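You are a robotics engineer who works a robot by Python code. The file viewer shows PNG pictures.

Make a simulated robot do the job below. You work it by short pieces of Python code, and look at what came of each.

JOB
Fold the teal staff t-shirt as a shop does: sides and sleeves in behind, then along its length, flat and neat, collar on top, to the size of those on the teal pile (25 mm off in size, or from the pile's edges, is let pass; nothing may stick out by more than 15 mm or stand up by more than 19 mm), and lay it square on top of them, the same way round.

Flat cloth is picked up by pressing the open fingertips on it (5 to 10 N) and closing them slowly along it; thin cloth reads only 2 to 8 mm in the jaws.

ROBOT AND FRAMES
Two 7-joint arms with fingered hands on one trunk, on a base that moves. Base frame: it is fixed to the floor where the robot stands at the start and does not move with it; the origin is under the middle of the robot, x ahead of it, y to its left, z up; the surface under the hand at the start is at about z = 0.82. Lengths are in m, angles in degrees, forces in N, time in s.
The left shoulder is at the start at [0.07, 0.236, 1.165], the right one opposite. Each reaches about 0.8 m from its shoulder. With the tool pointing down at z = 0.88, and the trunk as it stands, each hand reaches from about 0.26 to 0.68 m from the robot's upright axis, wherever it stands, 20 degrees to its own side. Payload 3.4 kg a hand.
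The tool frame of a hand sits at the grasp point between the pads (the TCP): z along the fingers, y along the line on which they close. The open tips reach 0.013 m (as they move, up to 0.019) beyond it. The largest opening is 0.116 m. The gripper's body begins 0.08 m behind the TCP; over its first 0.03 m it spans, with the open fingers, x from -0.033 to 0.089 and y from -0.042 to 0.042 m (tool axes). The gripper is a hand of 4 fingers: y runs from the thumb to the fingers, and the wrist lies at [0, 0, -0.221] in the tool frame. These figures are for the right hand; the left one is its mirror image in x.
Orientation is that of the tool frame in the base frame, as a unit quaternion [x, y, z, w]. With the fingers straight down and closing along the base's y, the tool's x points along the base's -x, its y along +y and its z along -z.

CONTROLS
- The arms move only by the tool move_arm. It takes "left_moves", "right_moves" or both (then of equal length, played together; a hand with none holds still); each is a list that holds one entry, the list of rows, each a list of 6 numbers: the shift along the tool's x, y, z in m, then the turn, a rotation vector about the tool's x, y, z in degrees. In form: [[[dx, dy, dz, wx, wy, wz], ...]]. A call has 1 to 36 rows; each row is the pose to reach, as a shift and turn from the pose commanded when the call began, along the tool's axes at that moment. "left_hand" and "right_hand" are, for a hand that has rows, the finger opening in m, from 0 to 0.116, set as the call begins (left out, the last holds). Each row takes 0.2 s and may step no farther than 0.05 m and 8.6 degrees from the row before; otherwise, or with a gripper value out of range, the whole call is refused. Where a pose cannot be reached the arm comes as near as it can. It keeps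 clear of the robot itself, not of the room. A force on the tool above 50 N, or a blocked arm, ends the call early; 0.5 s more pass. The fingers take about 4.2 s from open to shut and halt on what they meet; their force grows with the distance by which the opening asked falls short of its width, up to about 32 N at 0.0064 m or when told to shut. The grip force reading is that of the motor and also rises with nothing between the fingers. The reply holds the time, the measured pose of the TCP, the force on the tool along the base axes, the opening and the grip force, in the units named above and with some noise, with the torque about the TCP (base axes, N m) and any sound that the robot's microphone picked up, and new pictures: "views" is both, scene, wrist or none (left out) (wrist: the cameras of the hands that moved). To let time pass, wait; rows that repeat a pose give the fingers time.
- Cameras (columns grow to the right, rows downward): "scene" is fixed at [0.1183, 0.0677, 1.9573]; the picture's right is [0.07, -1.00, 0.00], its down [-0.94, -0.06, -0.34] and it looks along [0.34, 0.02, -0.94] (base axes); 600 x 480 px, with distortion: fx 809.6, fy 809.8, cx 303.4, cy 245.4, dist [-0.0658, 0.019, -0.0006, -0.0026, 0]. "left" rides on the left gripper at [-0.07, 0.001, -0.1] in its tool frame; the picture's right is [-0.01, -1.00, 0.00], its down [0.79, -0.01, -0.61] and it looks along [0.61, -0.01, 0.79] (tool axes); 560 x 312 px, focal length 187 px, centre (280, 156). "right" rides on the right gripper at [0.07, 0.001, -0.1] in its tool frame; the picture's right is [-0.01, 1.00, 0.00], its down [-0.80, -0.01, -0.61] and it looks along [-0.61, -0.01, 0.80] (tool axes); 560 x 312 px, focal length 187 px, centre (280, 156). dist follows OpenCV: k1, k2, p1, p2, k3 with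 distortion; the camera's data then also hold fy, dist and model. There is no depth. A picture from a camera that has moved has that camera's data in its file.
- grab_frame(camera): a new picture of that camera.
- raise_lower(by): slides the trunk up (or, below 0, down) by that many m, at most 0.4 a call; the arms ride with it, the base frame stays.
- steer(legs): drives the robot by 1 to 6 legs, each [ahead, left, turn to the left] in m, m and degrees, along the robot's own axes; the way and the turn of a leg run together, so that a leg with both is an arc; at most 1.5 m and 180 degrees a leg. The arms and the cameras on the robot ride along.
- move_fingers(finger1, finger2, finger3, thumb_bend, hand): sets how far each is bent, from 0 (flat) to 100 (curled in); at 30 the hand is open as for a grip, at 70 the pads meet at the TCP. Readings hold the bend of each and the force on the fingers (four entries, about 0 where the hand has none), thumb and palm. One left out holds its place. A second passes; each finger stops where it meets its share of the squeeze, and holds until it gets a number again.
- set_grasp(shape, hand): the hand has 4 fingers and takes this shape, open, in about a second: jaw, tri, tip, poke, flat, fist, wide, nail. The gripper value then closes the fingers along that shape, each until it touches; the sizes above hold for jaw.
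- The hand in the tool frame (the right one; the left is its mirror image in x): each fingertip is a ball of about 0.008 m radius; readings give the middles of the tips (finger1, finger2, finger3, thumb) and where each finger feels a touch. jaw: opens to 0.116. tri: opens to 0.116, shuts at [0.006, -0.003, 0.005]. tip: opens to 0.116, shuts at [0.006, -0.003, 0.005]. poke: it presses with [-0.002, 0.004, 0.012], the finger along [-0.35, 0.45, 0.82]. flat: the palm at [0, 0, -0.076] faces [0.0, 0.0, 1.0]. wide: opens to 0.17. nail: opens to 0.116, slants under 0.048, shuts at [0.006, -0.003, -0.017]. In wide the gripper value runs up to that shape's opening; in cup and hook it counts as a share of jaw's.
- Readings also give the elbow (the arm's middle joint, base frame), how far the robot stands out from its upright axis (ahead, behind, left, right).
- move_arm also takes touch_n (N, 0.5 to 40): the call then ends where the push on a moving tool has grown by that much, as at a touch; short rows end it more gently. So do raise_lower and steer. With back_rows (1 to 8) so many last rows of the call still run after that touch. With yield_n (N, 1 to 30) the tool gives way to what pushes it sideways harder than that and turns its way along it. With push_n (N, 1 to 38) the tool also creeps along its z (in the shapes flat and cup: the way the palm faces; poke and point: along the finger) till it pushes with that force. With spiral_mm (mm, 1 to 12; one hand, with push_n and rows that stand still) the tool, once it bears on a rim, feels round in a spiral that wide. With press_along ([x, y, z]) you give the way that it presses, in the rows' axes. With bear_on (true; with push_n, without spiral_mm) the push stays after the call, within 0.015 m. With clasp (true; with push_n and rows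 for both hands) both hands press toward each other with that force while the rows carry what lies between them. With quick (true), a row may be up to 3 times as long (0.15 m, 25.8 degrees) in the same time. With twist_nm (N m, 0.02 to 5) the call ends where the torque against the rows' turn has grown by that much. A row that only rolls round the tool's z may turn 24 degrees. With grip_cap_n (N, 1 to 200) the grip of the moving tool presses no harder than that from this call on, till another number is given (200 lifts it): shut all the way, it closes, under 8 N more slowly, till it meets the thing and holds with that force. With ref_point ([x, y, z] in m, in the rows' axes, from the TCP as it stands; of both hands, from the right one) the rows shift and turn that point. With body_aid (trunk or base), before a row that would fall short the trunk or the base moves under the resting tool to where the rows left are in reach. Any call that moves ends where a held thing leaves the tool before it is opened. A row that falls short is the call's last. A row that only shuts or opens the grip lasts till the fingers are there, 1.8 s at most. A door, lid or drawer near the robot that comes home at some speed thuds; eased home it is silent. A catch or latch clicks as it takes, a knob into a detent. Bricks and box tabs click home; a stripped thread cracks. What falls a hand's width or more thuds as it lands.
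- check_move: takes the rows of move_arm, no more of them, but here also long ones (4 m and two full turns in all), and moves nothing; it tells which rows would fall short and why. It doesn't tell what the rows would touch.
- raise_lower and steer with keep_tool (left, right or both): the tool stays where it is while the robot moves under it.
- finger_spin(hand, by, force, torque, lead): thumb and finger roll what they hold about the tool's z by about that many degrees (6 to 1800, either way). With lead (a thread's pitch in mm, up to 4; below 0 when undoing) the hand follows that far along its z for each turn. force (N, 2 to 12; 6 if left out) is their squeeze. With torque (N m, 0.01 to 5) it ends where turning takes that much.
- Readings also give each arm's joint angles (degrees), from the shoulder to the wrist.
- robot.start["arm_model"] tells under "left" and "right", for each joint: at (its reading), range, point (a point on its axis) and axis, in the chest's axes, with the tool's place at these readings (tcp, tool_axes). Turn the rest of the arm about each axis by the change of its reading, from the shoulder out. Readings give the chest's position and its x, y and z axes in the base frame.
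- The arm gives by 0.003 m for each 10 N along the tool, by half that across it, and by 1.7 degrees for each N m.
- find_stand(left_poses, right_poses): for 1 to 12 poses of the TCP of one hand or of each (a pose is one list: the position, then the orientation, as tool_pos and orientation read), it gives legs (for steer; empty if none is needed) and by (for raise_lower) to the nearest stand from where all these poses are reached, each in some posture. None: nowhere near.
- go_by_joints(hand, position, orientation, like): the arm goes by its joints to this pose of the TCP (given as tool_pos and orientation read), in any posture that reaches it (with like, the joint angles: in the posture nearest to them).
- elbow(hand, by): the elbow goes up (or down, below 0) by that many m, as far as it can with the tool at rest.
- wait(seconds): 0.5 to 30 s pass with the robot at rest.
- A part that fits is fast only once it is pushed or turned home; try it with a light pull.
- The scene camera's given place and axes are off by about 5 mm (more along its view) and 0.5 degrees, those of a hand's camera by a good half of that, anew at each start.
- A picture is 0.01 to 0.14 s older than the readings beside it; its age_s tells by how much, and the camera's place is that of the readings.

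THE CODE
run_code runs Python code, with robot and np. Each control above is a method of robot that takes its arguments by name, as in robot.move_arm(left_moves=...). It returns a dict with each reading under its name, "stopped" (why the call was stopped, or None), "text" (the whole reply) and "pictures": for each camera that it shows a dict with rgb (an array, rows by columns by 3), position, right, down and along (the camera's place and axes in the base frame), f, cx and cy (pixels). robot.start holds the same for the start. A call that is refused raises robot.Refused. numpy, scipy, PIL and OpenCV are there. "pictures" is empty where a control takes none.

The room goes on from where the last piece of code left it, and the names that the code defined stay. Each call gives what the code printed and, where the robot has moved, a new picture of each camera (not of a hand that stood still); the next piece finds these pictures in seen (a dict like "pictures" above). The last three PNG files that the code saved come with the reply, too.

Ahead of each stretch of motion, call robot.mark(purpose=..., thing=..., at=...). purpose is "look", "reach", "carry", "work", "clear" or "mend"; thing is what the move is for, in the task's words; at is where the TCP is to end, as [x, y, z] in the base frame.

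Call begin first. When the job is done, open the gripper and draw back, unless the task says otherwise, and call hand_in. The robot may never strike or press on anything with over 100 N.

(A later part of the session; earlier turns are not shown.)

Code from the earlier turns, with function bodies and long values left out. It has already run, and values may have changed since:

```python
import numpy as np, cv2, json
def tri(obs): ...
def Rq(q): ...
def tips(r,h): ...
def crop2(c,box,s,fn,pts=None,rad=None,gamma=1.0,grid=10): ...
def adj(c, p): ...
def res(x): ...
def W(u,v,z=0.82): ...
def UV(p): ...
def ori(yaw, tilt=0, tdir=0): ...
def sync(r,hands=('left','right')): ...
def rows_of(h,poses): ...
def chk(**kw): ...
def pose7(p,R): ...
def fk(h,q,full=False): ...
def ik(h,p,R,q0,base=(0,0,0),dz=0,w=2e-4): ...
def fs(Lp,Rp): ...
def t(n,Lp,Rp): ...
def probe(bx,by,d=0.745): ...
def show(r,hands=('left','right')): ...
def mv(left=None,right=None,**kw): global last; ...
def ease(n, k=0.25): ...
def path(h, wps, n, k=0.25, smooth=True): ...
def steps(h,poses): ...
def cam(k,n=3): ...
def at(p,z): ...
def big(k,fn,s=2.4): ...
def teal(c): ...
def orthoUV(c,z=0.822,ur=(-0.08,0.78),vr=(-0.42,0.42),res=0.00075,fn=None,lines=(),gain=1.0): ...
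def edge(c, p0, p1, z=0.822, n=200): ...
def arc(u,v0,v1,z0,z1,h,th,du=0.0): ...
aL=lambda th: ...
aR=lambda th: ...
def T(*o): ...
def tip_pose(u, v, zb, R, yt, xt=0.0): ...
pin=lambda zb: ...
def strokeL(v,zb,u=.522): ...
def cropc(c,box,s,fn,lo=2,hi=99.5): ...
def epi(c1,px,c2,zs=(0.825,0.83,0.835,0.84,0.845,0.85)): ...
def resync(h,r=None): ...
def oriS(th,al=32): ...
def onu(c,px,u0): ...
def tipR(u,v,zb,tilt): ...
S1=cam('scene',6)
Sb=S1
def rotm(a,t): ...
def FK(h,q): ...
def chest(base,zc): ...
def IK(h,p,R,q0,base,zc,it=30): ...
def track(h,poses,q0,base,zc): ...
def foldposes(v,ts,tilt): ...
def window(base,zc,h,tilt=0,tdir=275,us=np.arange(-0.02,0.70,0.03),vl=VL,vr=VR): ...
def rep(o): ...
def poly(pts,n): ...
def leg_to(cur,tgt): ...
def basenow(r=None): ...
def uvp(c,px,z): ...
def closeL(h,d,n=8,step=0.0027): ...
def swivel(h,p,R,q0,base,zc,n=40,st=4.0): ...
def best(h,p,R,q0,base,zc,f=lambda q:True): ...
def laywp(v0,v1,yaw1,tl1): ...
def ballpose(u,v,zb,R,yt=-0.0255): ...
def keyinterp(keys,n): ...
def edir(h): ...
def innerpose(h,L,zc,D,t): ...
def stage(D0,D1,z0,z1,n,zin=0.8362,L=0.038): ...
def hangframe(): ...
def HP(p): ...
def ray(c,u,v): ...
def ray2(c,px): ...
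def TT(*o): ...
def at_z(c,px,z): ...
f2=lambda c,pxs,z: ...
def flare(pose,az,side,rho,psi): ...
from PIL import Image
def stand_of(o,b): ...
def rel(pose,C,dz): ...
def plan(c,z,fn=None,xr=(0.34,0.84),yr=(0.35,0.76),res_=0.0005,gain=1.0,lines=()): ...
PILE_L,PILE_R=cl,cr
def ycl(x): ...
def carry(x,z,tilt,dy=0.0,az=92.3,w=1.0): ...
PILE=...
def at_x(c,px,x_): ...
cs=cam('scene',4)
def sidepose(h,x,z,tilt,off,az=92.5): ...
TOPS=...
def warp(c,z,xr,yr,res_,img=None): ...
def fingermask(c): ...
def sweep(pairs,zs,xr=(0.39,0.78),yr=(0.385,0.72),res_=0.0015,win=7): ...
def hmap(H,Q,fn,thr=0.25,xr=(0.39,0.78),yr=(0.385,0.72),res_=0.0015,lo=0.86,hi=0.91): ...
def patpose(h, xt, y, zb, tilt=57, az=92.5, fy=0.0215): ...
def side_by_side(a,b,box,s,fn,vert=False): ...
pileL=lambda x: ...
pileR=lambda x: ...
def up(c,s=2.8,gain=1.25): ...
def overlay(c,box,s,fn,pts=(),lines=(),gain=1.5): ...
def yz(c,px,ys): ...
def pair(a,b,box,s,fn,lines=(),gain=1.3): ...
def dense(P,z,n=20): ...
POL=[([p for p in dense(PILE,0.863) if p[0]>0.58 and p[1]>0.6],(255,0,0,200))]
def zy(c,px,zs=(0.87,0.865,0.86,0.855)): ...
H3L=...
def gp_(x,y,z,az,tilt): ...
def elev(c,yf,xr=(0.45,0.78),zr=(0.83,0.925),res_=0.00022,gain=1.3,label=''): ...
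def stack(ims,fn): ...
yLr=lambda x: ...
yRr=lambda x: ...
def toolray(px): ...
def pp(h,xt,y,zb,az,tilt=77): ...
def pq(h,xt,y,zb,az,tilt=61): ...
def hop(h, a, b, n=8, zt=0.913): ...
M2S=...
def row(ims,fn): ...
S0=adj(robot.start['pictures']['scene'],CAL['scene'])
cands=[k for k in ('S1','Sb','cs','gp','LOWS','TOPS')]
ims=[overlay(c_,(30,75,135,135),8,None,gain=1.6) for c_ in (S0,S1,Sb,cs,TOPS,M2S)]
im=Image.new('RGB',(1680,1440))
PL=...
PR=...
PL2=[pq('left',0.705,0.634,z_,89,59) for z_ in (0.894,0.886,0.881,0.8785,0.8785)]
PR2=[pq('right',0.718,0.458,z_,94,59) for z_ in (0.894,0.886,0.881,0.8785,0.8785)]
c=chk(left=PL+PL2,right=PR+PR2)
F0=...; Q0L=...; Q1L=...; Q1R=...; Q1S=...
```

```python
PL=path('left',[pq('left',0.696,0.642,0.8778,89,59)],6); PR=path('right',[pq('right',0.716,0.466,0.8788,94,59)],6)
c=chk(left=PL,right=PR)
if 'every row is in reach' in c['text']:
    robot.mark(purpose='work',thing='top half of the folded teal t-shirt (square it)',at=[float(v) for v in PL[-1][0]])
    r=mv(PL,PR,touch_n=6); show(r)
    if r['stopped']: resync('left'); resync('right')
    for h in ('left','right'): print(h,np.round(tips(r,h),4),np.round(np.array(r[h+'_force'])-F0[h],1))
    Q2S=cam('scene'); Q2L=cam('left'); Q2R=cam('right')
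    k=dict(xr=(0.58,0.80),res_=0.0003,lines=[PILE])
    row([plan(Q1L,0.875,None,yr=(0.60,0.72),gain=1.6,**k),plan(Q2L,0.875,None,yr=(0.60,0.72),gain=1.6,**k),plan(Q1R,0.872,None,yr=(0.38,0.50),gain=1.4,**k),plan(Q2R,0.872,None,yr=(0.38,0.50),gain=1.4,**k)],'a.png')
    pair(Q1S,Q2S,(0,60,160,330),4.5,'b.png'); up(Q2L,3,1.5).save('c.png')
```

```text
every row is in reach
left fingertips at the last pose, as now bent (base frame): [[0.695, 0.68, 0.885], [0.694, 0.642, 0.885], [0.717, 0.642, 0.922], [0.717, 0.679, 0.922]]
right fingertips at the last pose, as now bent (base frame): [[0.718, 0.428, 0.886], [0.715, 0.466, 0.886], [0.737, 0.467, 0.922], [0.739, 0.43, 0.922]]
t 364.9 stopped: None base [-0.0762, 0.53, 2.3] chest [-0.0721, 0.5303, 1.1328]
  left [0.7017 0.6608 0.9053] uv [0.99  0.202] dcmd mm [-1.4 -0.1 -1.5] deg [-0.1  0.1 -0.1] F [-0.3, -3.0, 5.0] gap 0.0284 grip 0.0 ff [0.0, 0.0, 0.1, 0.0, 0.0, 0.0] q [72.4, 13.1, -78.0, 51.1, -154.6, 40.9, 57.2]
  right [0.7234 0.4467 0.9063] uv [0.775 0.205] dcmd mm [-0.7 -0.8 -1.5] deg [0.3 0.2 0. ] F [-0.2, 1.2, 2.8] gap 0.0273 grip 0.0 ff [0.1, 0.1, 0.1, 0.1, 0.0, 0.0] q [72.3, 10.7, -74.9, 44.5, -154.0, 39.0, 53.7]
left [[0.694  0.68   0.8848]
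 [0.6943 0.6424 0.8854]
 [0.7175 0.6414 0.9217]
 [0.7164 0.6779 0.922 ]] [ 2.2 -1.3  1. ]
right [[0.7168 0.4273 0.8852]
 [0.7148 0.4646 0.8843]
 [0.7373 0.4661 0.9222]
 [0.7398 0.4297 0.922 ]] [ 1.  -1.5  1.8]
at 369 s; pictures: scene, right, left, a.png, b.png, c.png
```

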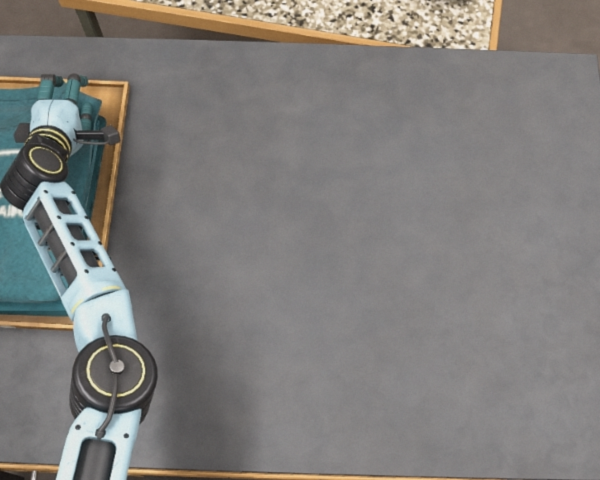

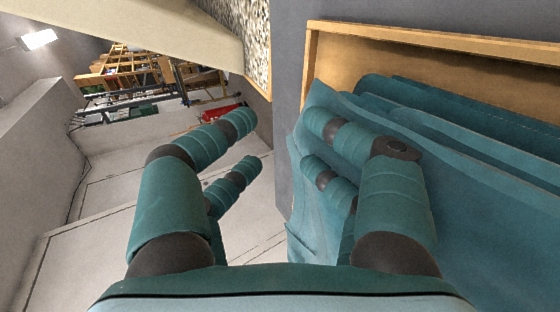

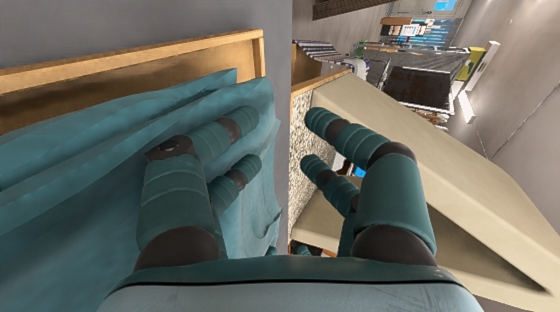

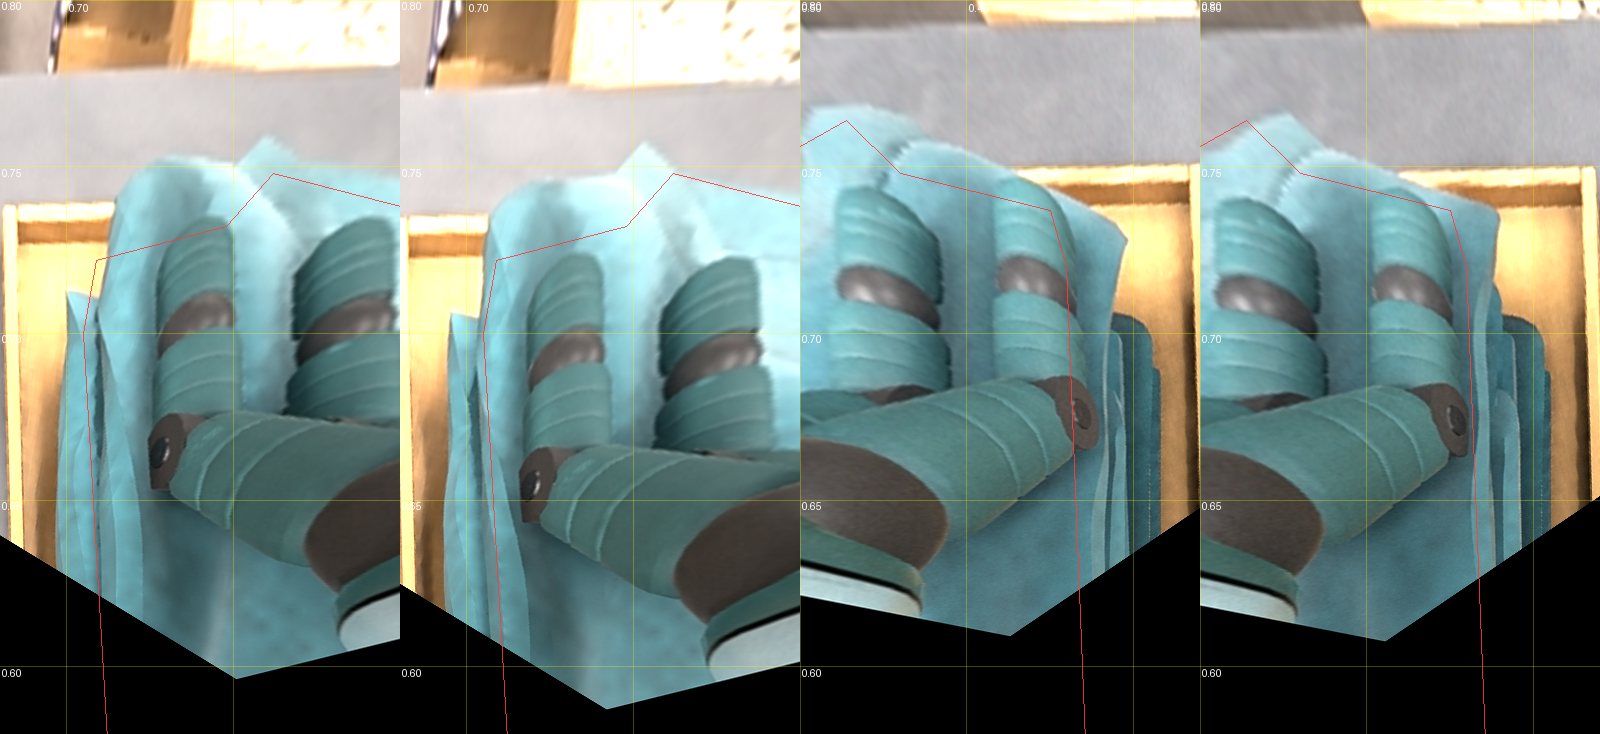

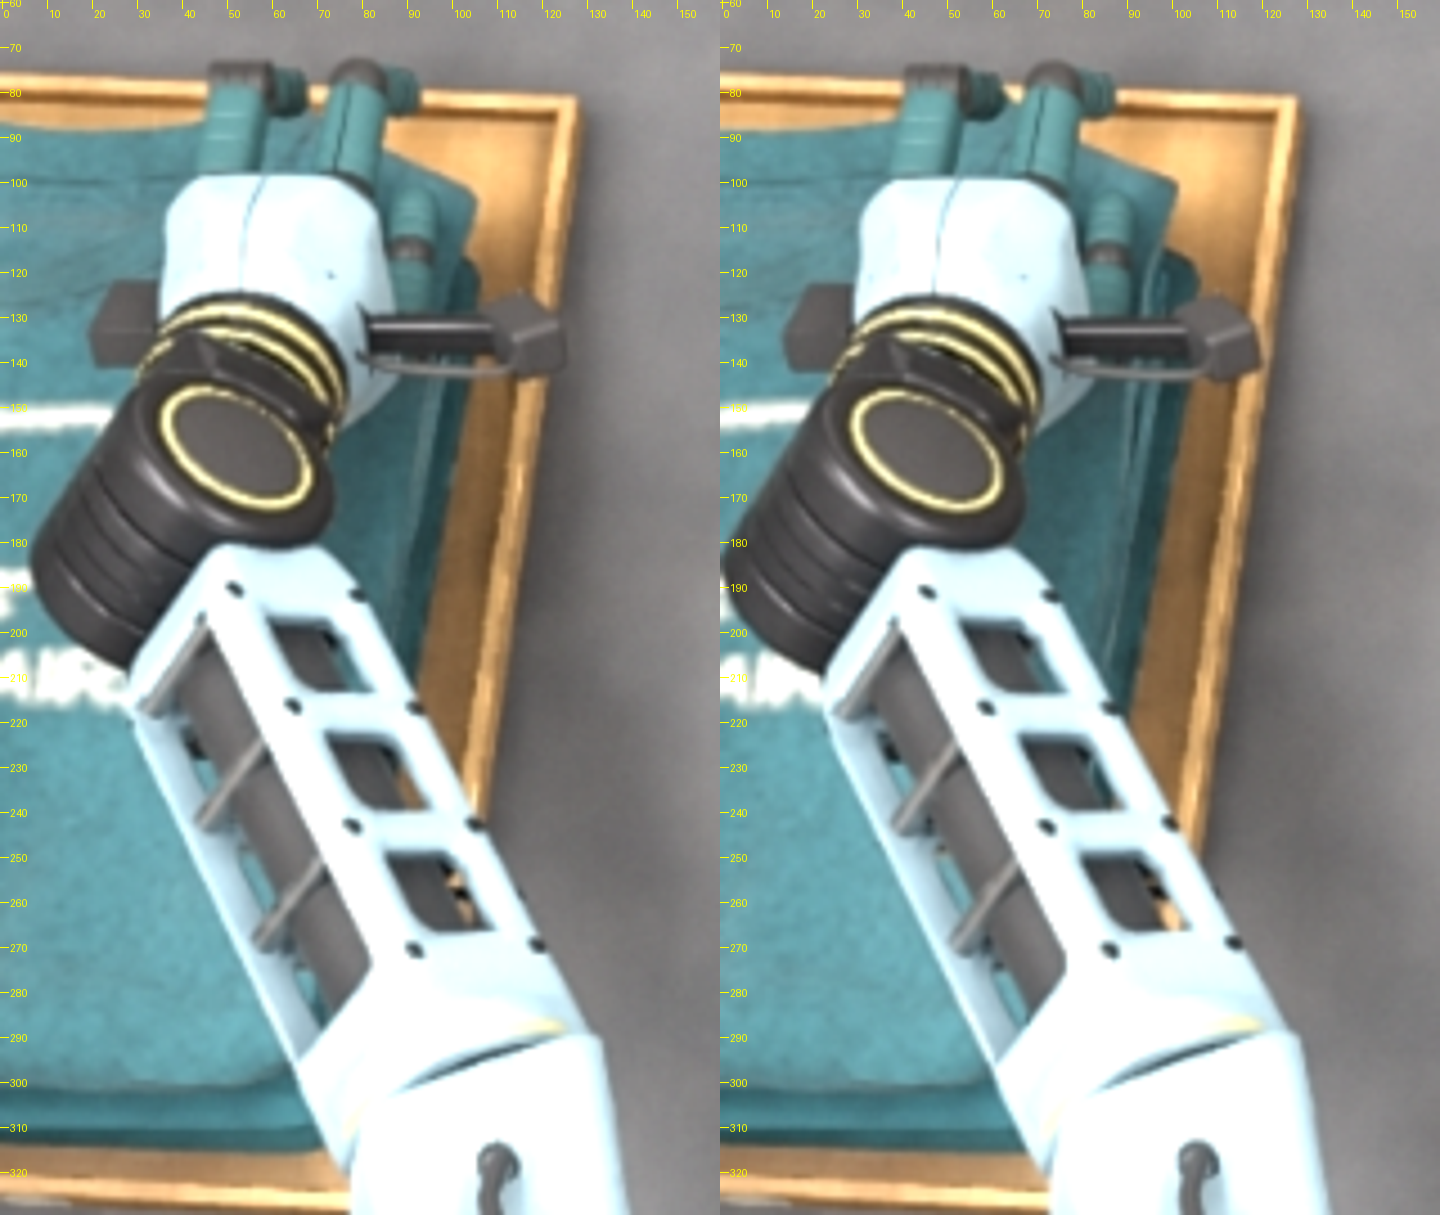

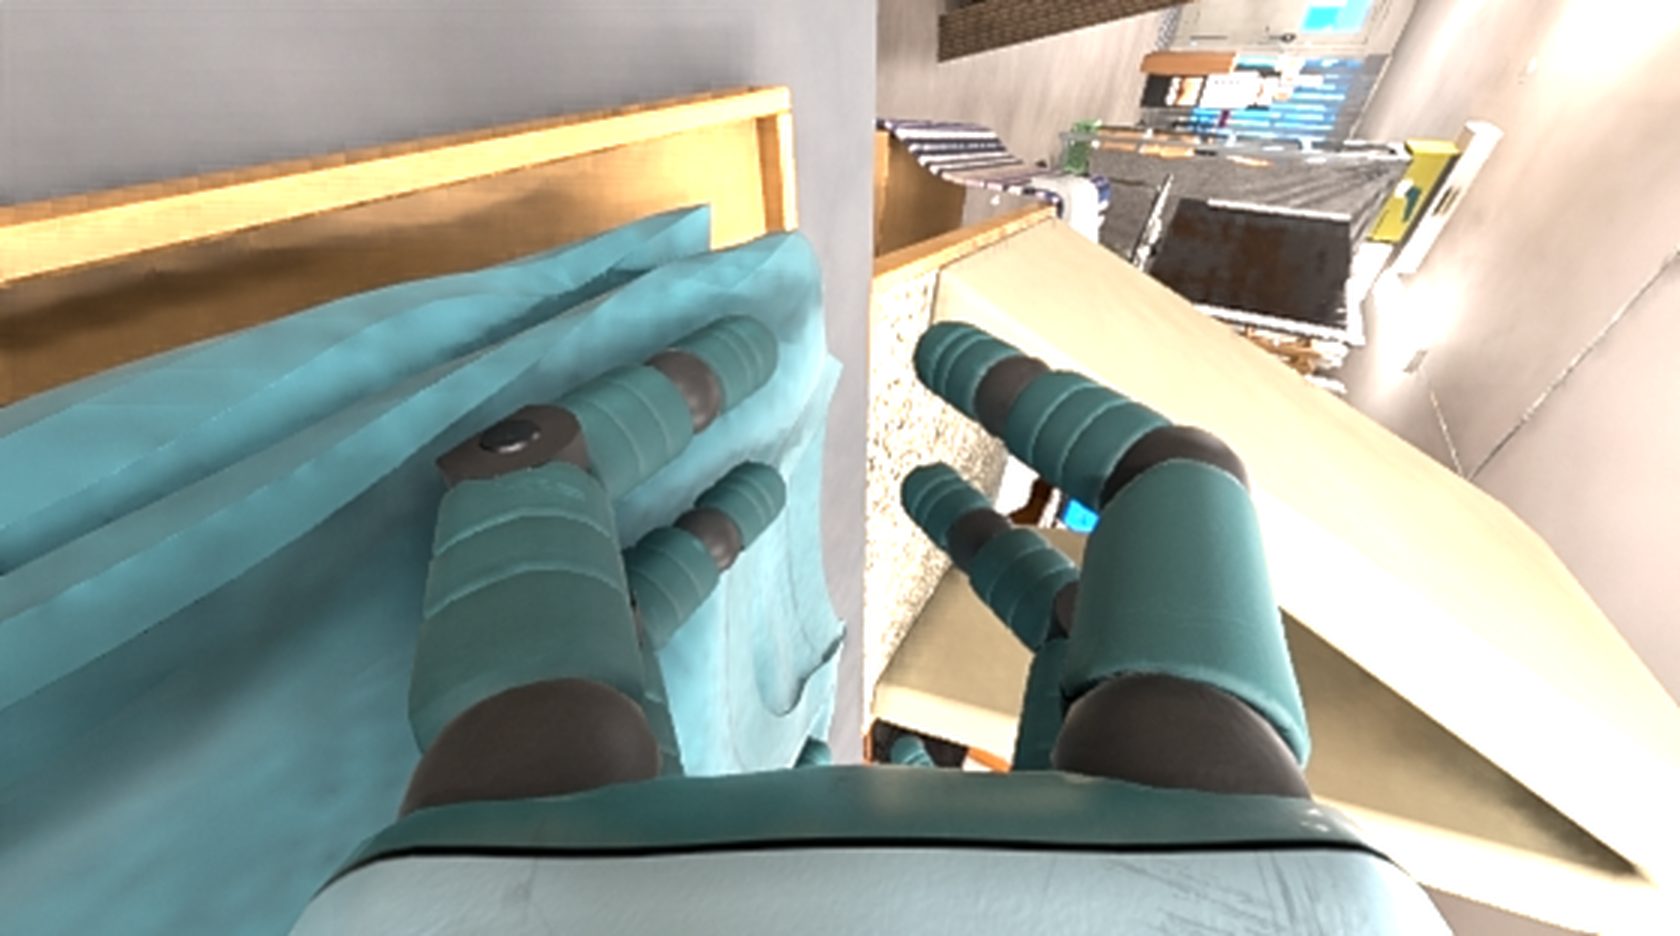

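```python
PL=path('left',[pq('left',0.696,0.642,0.895,89,59),pq('left',0.685,0.652,0.910,88,58),pq('left',0.668,0.672,0.910,87,57)],7)
c=chk(left=PL)
if 'every row is in reach' in c['text']:
    robot.mark(purpose='reach',thing='left hem edge of the folded teal t-shirt',at=[float(v) for v in PL[-1][0]])
    r=mv(PL,None); show(r)
    Q3L=cam('left'); Q3R=cam('right'); print(Q3L['position'])
    k=dict(xr=(0.54,0.79),res_=0.0003,lines=[PILE])
    row([plan(Q0L,0.866,None,yr=(0.62,0.72),gain=1.6,**k),plan(Q3L,0.866,None,yr=(0.62,0.72),gain=1.6,**k),plan(H3L,0.866,None,yr=(0.62,0.72),gain=1.6,**k),plan(Q3R,0.866,None,yr=(0.38,0.48),gain=1.4,**k)],'a.png')
    up(Q3L,3,1.5).save('b.png')
```

```text
every row is in reach
left fingertips at the last pose, as now bent (base frame): [[0.668, 0.71, 0.916], [0.666, 0.672, 0.916], [0.69, 0.671, 0.953], [0.691, 0.708, 0.953]]
t 370.6 stopped: None base [-0.0762, 0.53, 2.3] chest [-0.0721, 0.5308, 1.1328]
  left [0.6747 0.691  0.937 ] uv [1.023 0.178] dcmd mm [-1.8  0.4 -1.8] deg [-0.3 -0.   0.1] F [-1.5, -2.4, 3.5] gap 0.0284 grip 0.0 ff [0.1, 0.0, 0.1, 0.1, 0.0, 0.0] q [73.4, 25.2, -76.1, 68.1, -148.4, 47.1, 52.9]
  right [0.7231 0.447  0.9064] uv [0.776 0.205] dcmd mm [-1.  -0.5 -1.4] deg [0.3 0.2 0. ] F [-0.4, 1.7, 2.5] gap 0.027 grip 0.1 ff [0.1, 0.0, 0.0, 0.0, 0.1, 0.1] q [72.3, 10.8, -74.9, 44.7, -154.0, 39.1, 53.7]
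[0.59576171 0.76537787 0.99165087]
at 371 s; pictures: scene, left, a.png, b.png
```

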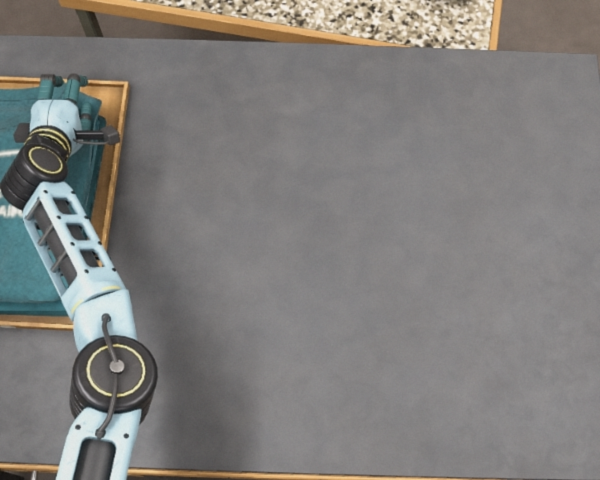

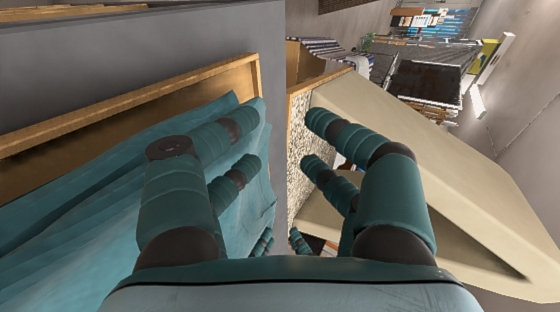

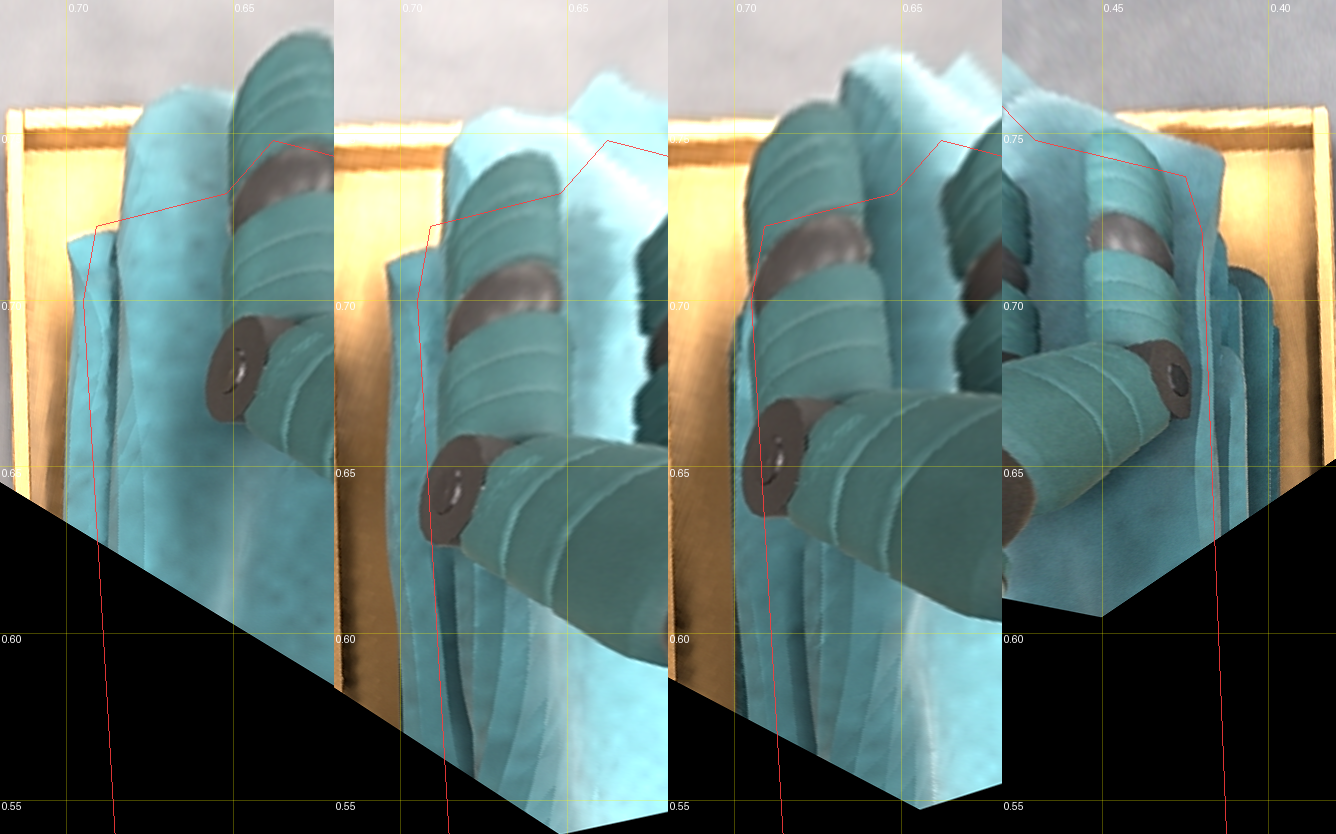

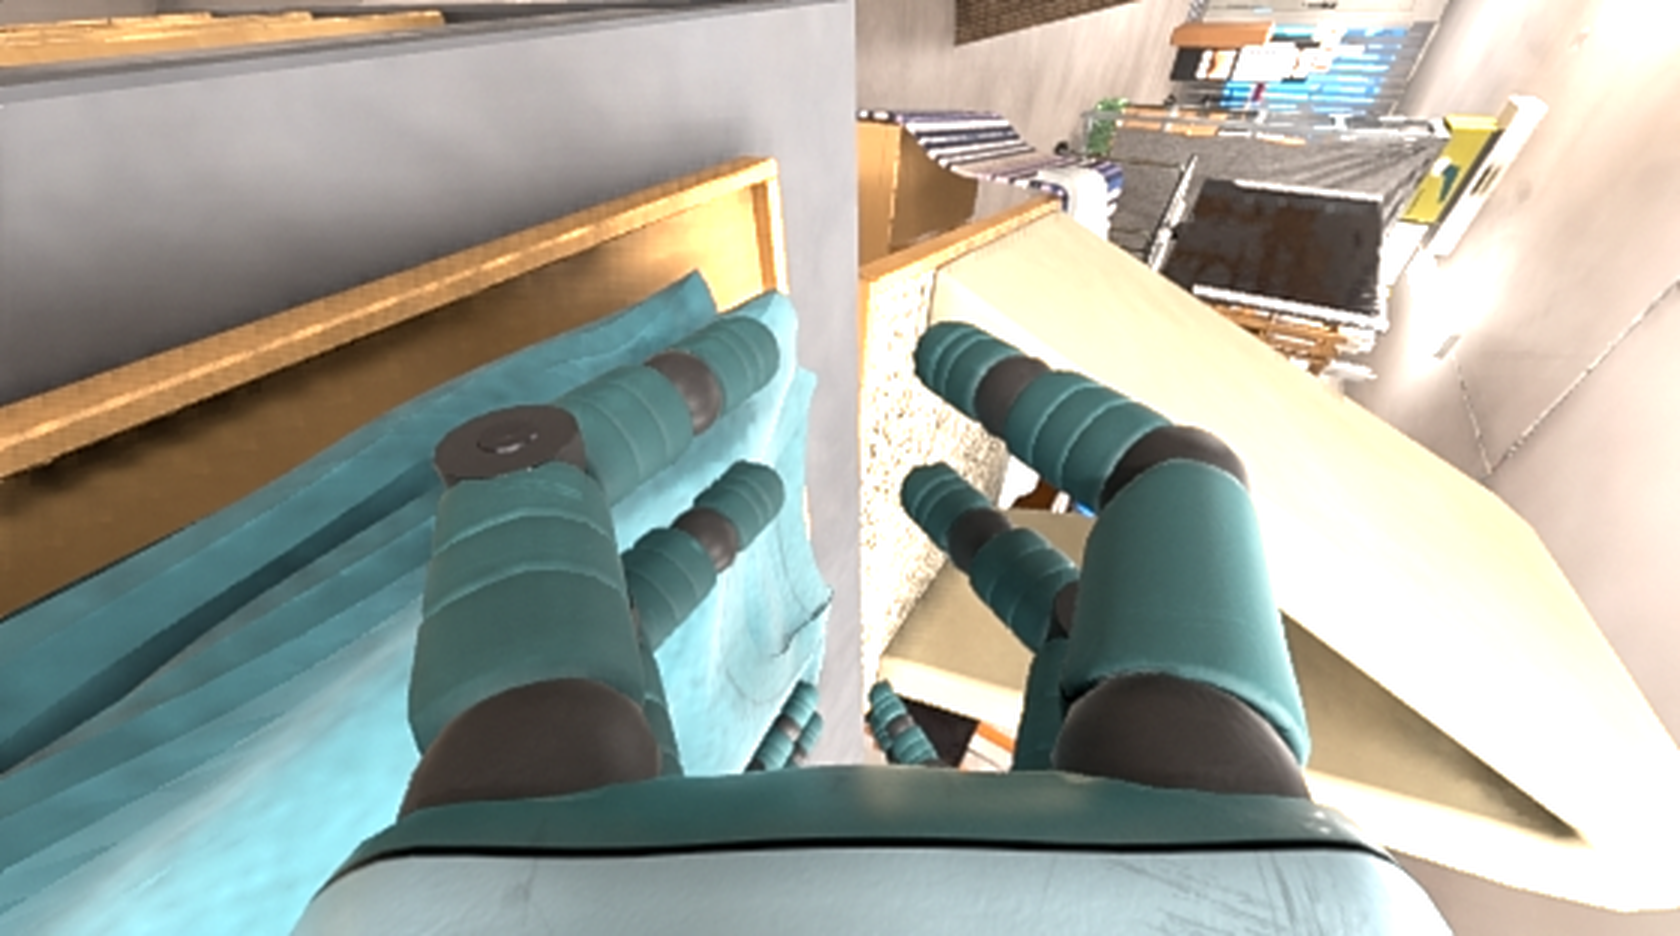

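```python
PL=path('left',[pq('left',0.672,0.712,0.903,86,57),pq('left',0.675,0.725,0.882,85,57),pq('left',0.675,0.720,0.872,85,57)],7)
PL2=[pq('left',0.675,y_,z_,a_,57) for y_,z_,a_ in ((0.714,0.871,85),(0.708,0.8705,85),(0.702,0.870,85),(0.697,0.869,84),(0.692,0.868,84),(0.687,0.8673,83),(0.683,0.867,82),(0.680,0.867,81))]
c=chk(left=PL+PL2); print(steps('left',PL))
print([np.round(p+R@np.array([0.019,0.0215,0.005]),3).tolist() for p,R in PL])
if 'every row is in reach' in c['text']:
    robot.mark(purpose='work',thing='left hem edge of the folded teal t-shirt (tuck in)',at=[float(v) for v in PL2[-1][0]])
    r=mv(PL,None); show(r); Q4L=cam('left'); F0['left']=np.array(r['left_force'])
    r=mv(PL2,None,touch_n=7); show(r)
    if r['stopped']: resync('left')
    print(np.round(tips(r,'left'),4),np.round(np.array(r['left_force'])-F0['left'],1))
    Q5L=cam('left'); Q5R=cam('right')
    overlay(Q5L,(0,100,310,312),5.4,'a.png',lines=POL,gain=1.8); overlay(Q4L,(0,100,310,312),5.4,'b.png',lines=POL,gain=1.8)
```

```text
every row is in reach
left fingertips at the last pose, as now bent (base frame): [[0.679, 0.718, 0.874], [0.673, 0.68, 0.873], [0.697, 0.676, 0.91], [0.702, 0.713, 0.91]]
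(np.float64(0.015), np.float64(0.6))
[[0.668, 0.677, 0.918], [0.67, 0.691, 0.917], [0.671, 0.705, 0.914], [0.673, 0.715, 0.909], [0.675, 0.724, 0.896], [0.675, 0.723, 0.884], [0.675, 0.72, 0.88]]
t 372.5 stopped: None base [-0.0762, 0.53, 2.3] chest [-0.0721, 0.531, 1.1328]
  left [0.6828 0.7393 0.8988] uv [1.07 0.19] dcmd mm [-1.3  1.  -2. ] deg [-0.3  0.  -0.2] F [-1.9, -1.5, 4.1] gap 0.0284 grip 0.1 ff [0.0, 0.1, 0.0, 0.1, 0.1, 0.1] q [70.0, 28.9, -75.9, 63.2, -144.0, 37.0, 45.3]
  right [0.7231 0.4472 0.9065] uv [0.776 0.205] dcmd mm [-1.  -0.3 -1.3] deg [0.3 0.2 0. ] F [-0.1, 1.9, 2.4] gap 0.027 grip 0.0 ff [0.0, 0.0, 0.1, 0.0, 0.0, 0.0] q [72.3, 10.8, -74.9, 44.7, -154.0, 39.1, 53.7]
t 374.6 stopped: None base [-0.0762, 0.53, 2.3] chest [-0.0722, 0.531, 1.1318]
  left [0.6835 0.6983 0.894 ] uv [1.029 0.187] dcmd mm [-1.9  0.7 -1.8] deg [-0.1  0.2  0.2] F [-1.6, -0.5, 4.8] gap 0.0281 grip 0.0 ff [0.0, 0.0, 0.0, 0.0, 0.0, 0.1] q [71.3, 24.7, -78.7, 60.9, -142.5, 35.7, 44.5]
  right [0.723  0.4472 0.9066] uv [0.776 0.205] dcmd mm [-1.1 -0.3 -1.2] deg [0.3 0.2 0. ] F [-0.2, 1.5, 2.1] gap 0.027 grip 0.0 ff [0.0, 0.0, 0.1, 0.1, 0.1, 0.0] q [72.4, 10.8, -74.9, 44.8, -153.9, 39.2, 53.7]
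[[0.678  0.718  0.8738]
 [0.6739 0.6809 0.874 ]
 [0.6972 0.6769 0.9098]
 [0.701  0.7132 0.9101]] [0.3 1.  0.7]
at 375 s; pictures: scene, left, a.png, b.png
```

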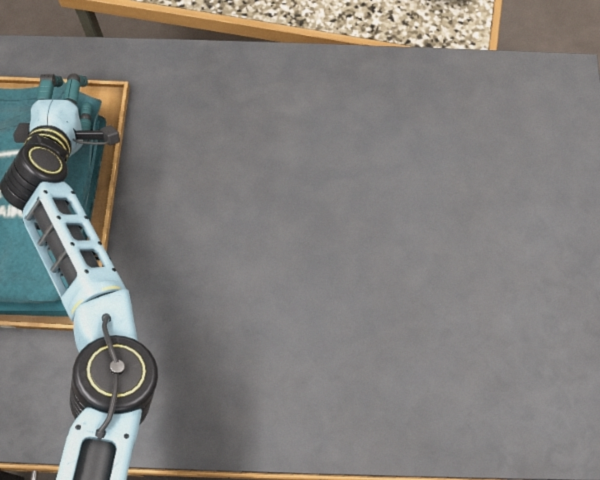

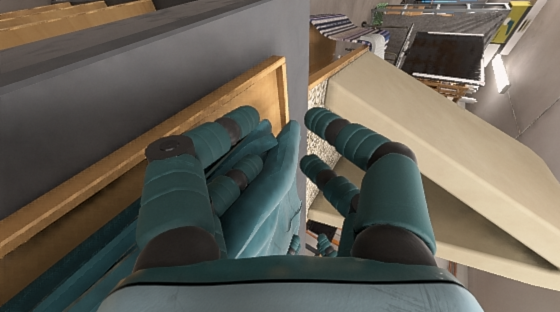

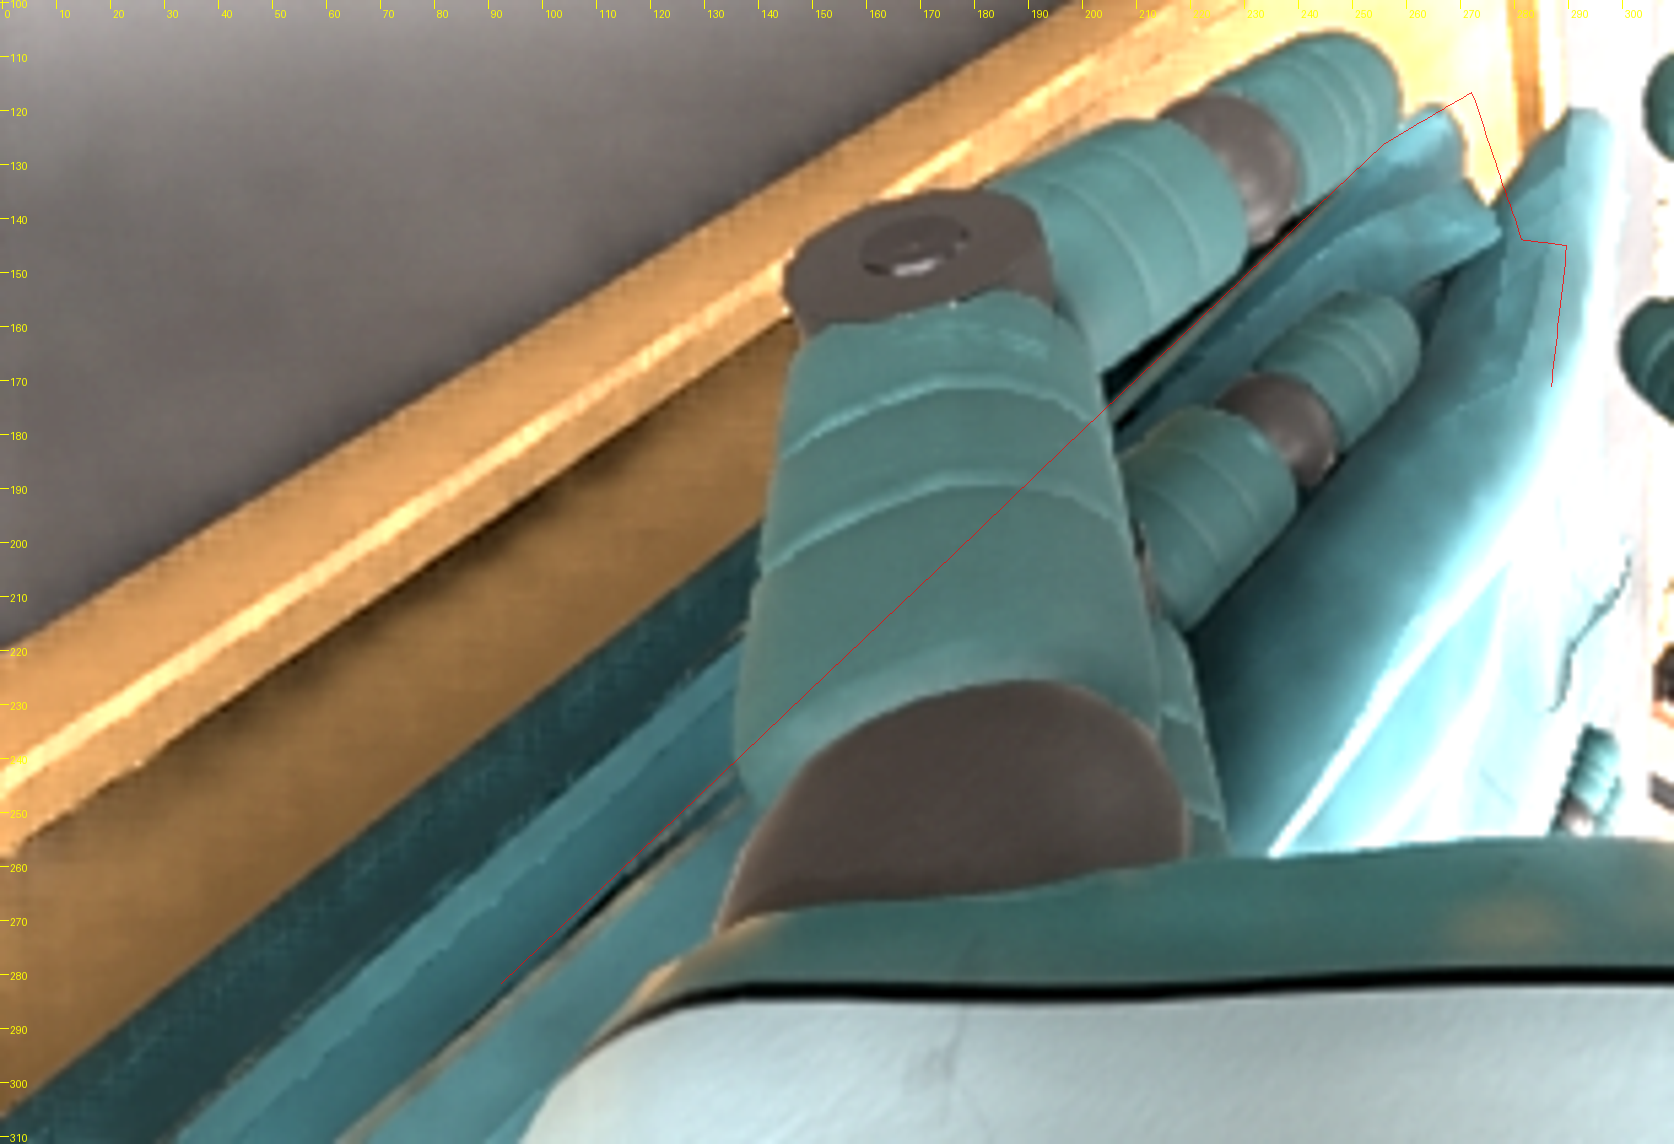

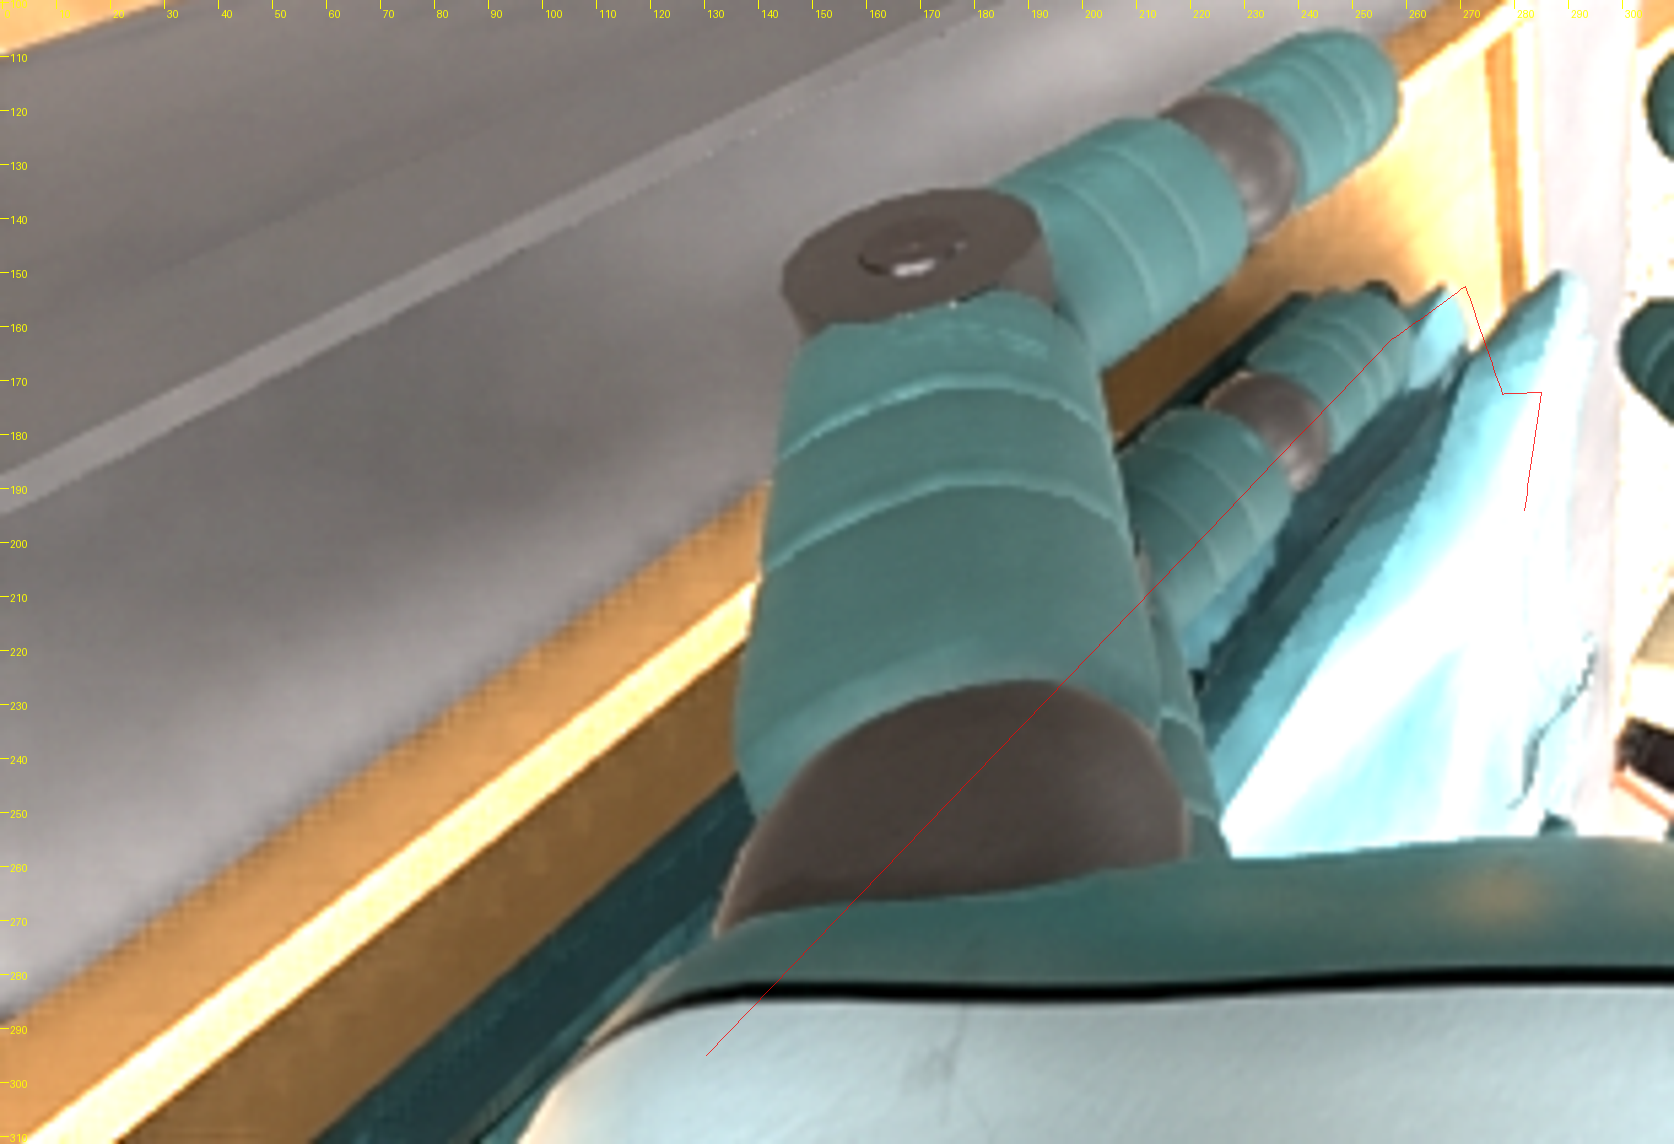

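```python
PL=path('left',[pq('left',0.675,0.682,0.877,81,57),pq('left',0.675,0.700,0.884,83,57),pq('left',0.677,0.712,0.900,85,58),pq('left',0.682,0.700,0.917,85,60),pq('left',0.688,0.676,0.915,85,61)],12)
c=chk(left=PL)
if 'every row is in reach' in c['text']:
    robot.mark(purpose='clear',thing='left hem edge of the folded teal t-shirt',at=[float(v) for v in PL[-1][0]])
    r=mv(PL,None); show(r)
    Q6L=cam('left'); Q6R=cam('right'); print(Q6L['position'])
    k=dict(xr=(0.54,0.79),res_=0.0003,lines=[PILE])
    row([plan(Q3L,0.866,None,yr=(0.62,0.72),gain=1.6,**k),plan(Q6L,0.866,None,yr=(0.62,0.72),gain=1.6,**k),plan(Q6L,0.885,None,yr=(0.62,0.72),gain=1.6,**k),plan(Q6R,0.866,None,yr=(0.38,0.48),gain=1.4,**k)],'a.png')
    up(Q6L,3,1.5).save('b.png')
```

```text
every row is in reach
left fingertips at the last pose, as now bent (base frame): [[0.689, 0.714, 0.922], [0.687, 0.676, 0.922], [0.708, 0.674, 0.96], [0.71, 0.711, 0.96]]
t 377.3 stopped: None base [-0.0762, 0.53, 2.3] chest [-0.072, 0.5308, 1.1317]
  left [0.6939 0.6955 0.9426] uv [1.026 0.198] dcmd mm [-1.8  1.1 -1.6] deg [-0.   0.2 -0.2] F [-1.6, -1.7, 4.0] gap 0.0281 grip 0.1 ff [0.0, 0.0, 0.1, 0.1, 0.0, 0.1] q [73.5, 24.0, -75.9, 63.0, -149.0, 40.3, 50.3]
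  right [0.7231 0.4472 0.9065] uv [0.776 0.205] dcmd mm [-1.  -0.3 -1.3] deg [ 0.3  0.3 -0.1] F [-0.3, 1.9, 2.6] gap 0.027 grip 0.1 ff [0.1, 0.0, 0.0, 0.1, 0.1, 0.1] q [72.4, 10.8, -74.9, 44.9, -153.9, 39.2, 53.7]
[0.61455286 0.77274681 0.99220193]
at 377 s; pictures: scene, left, a.png, b.png
```

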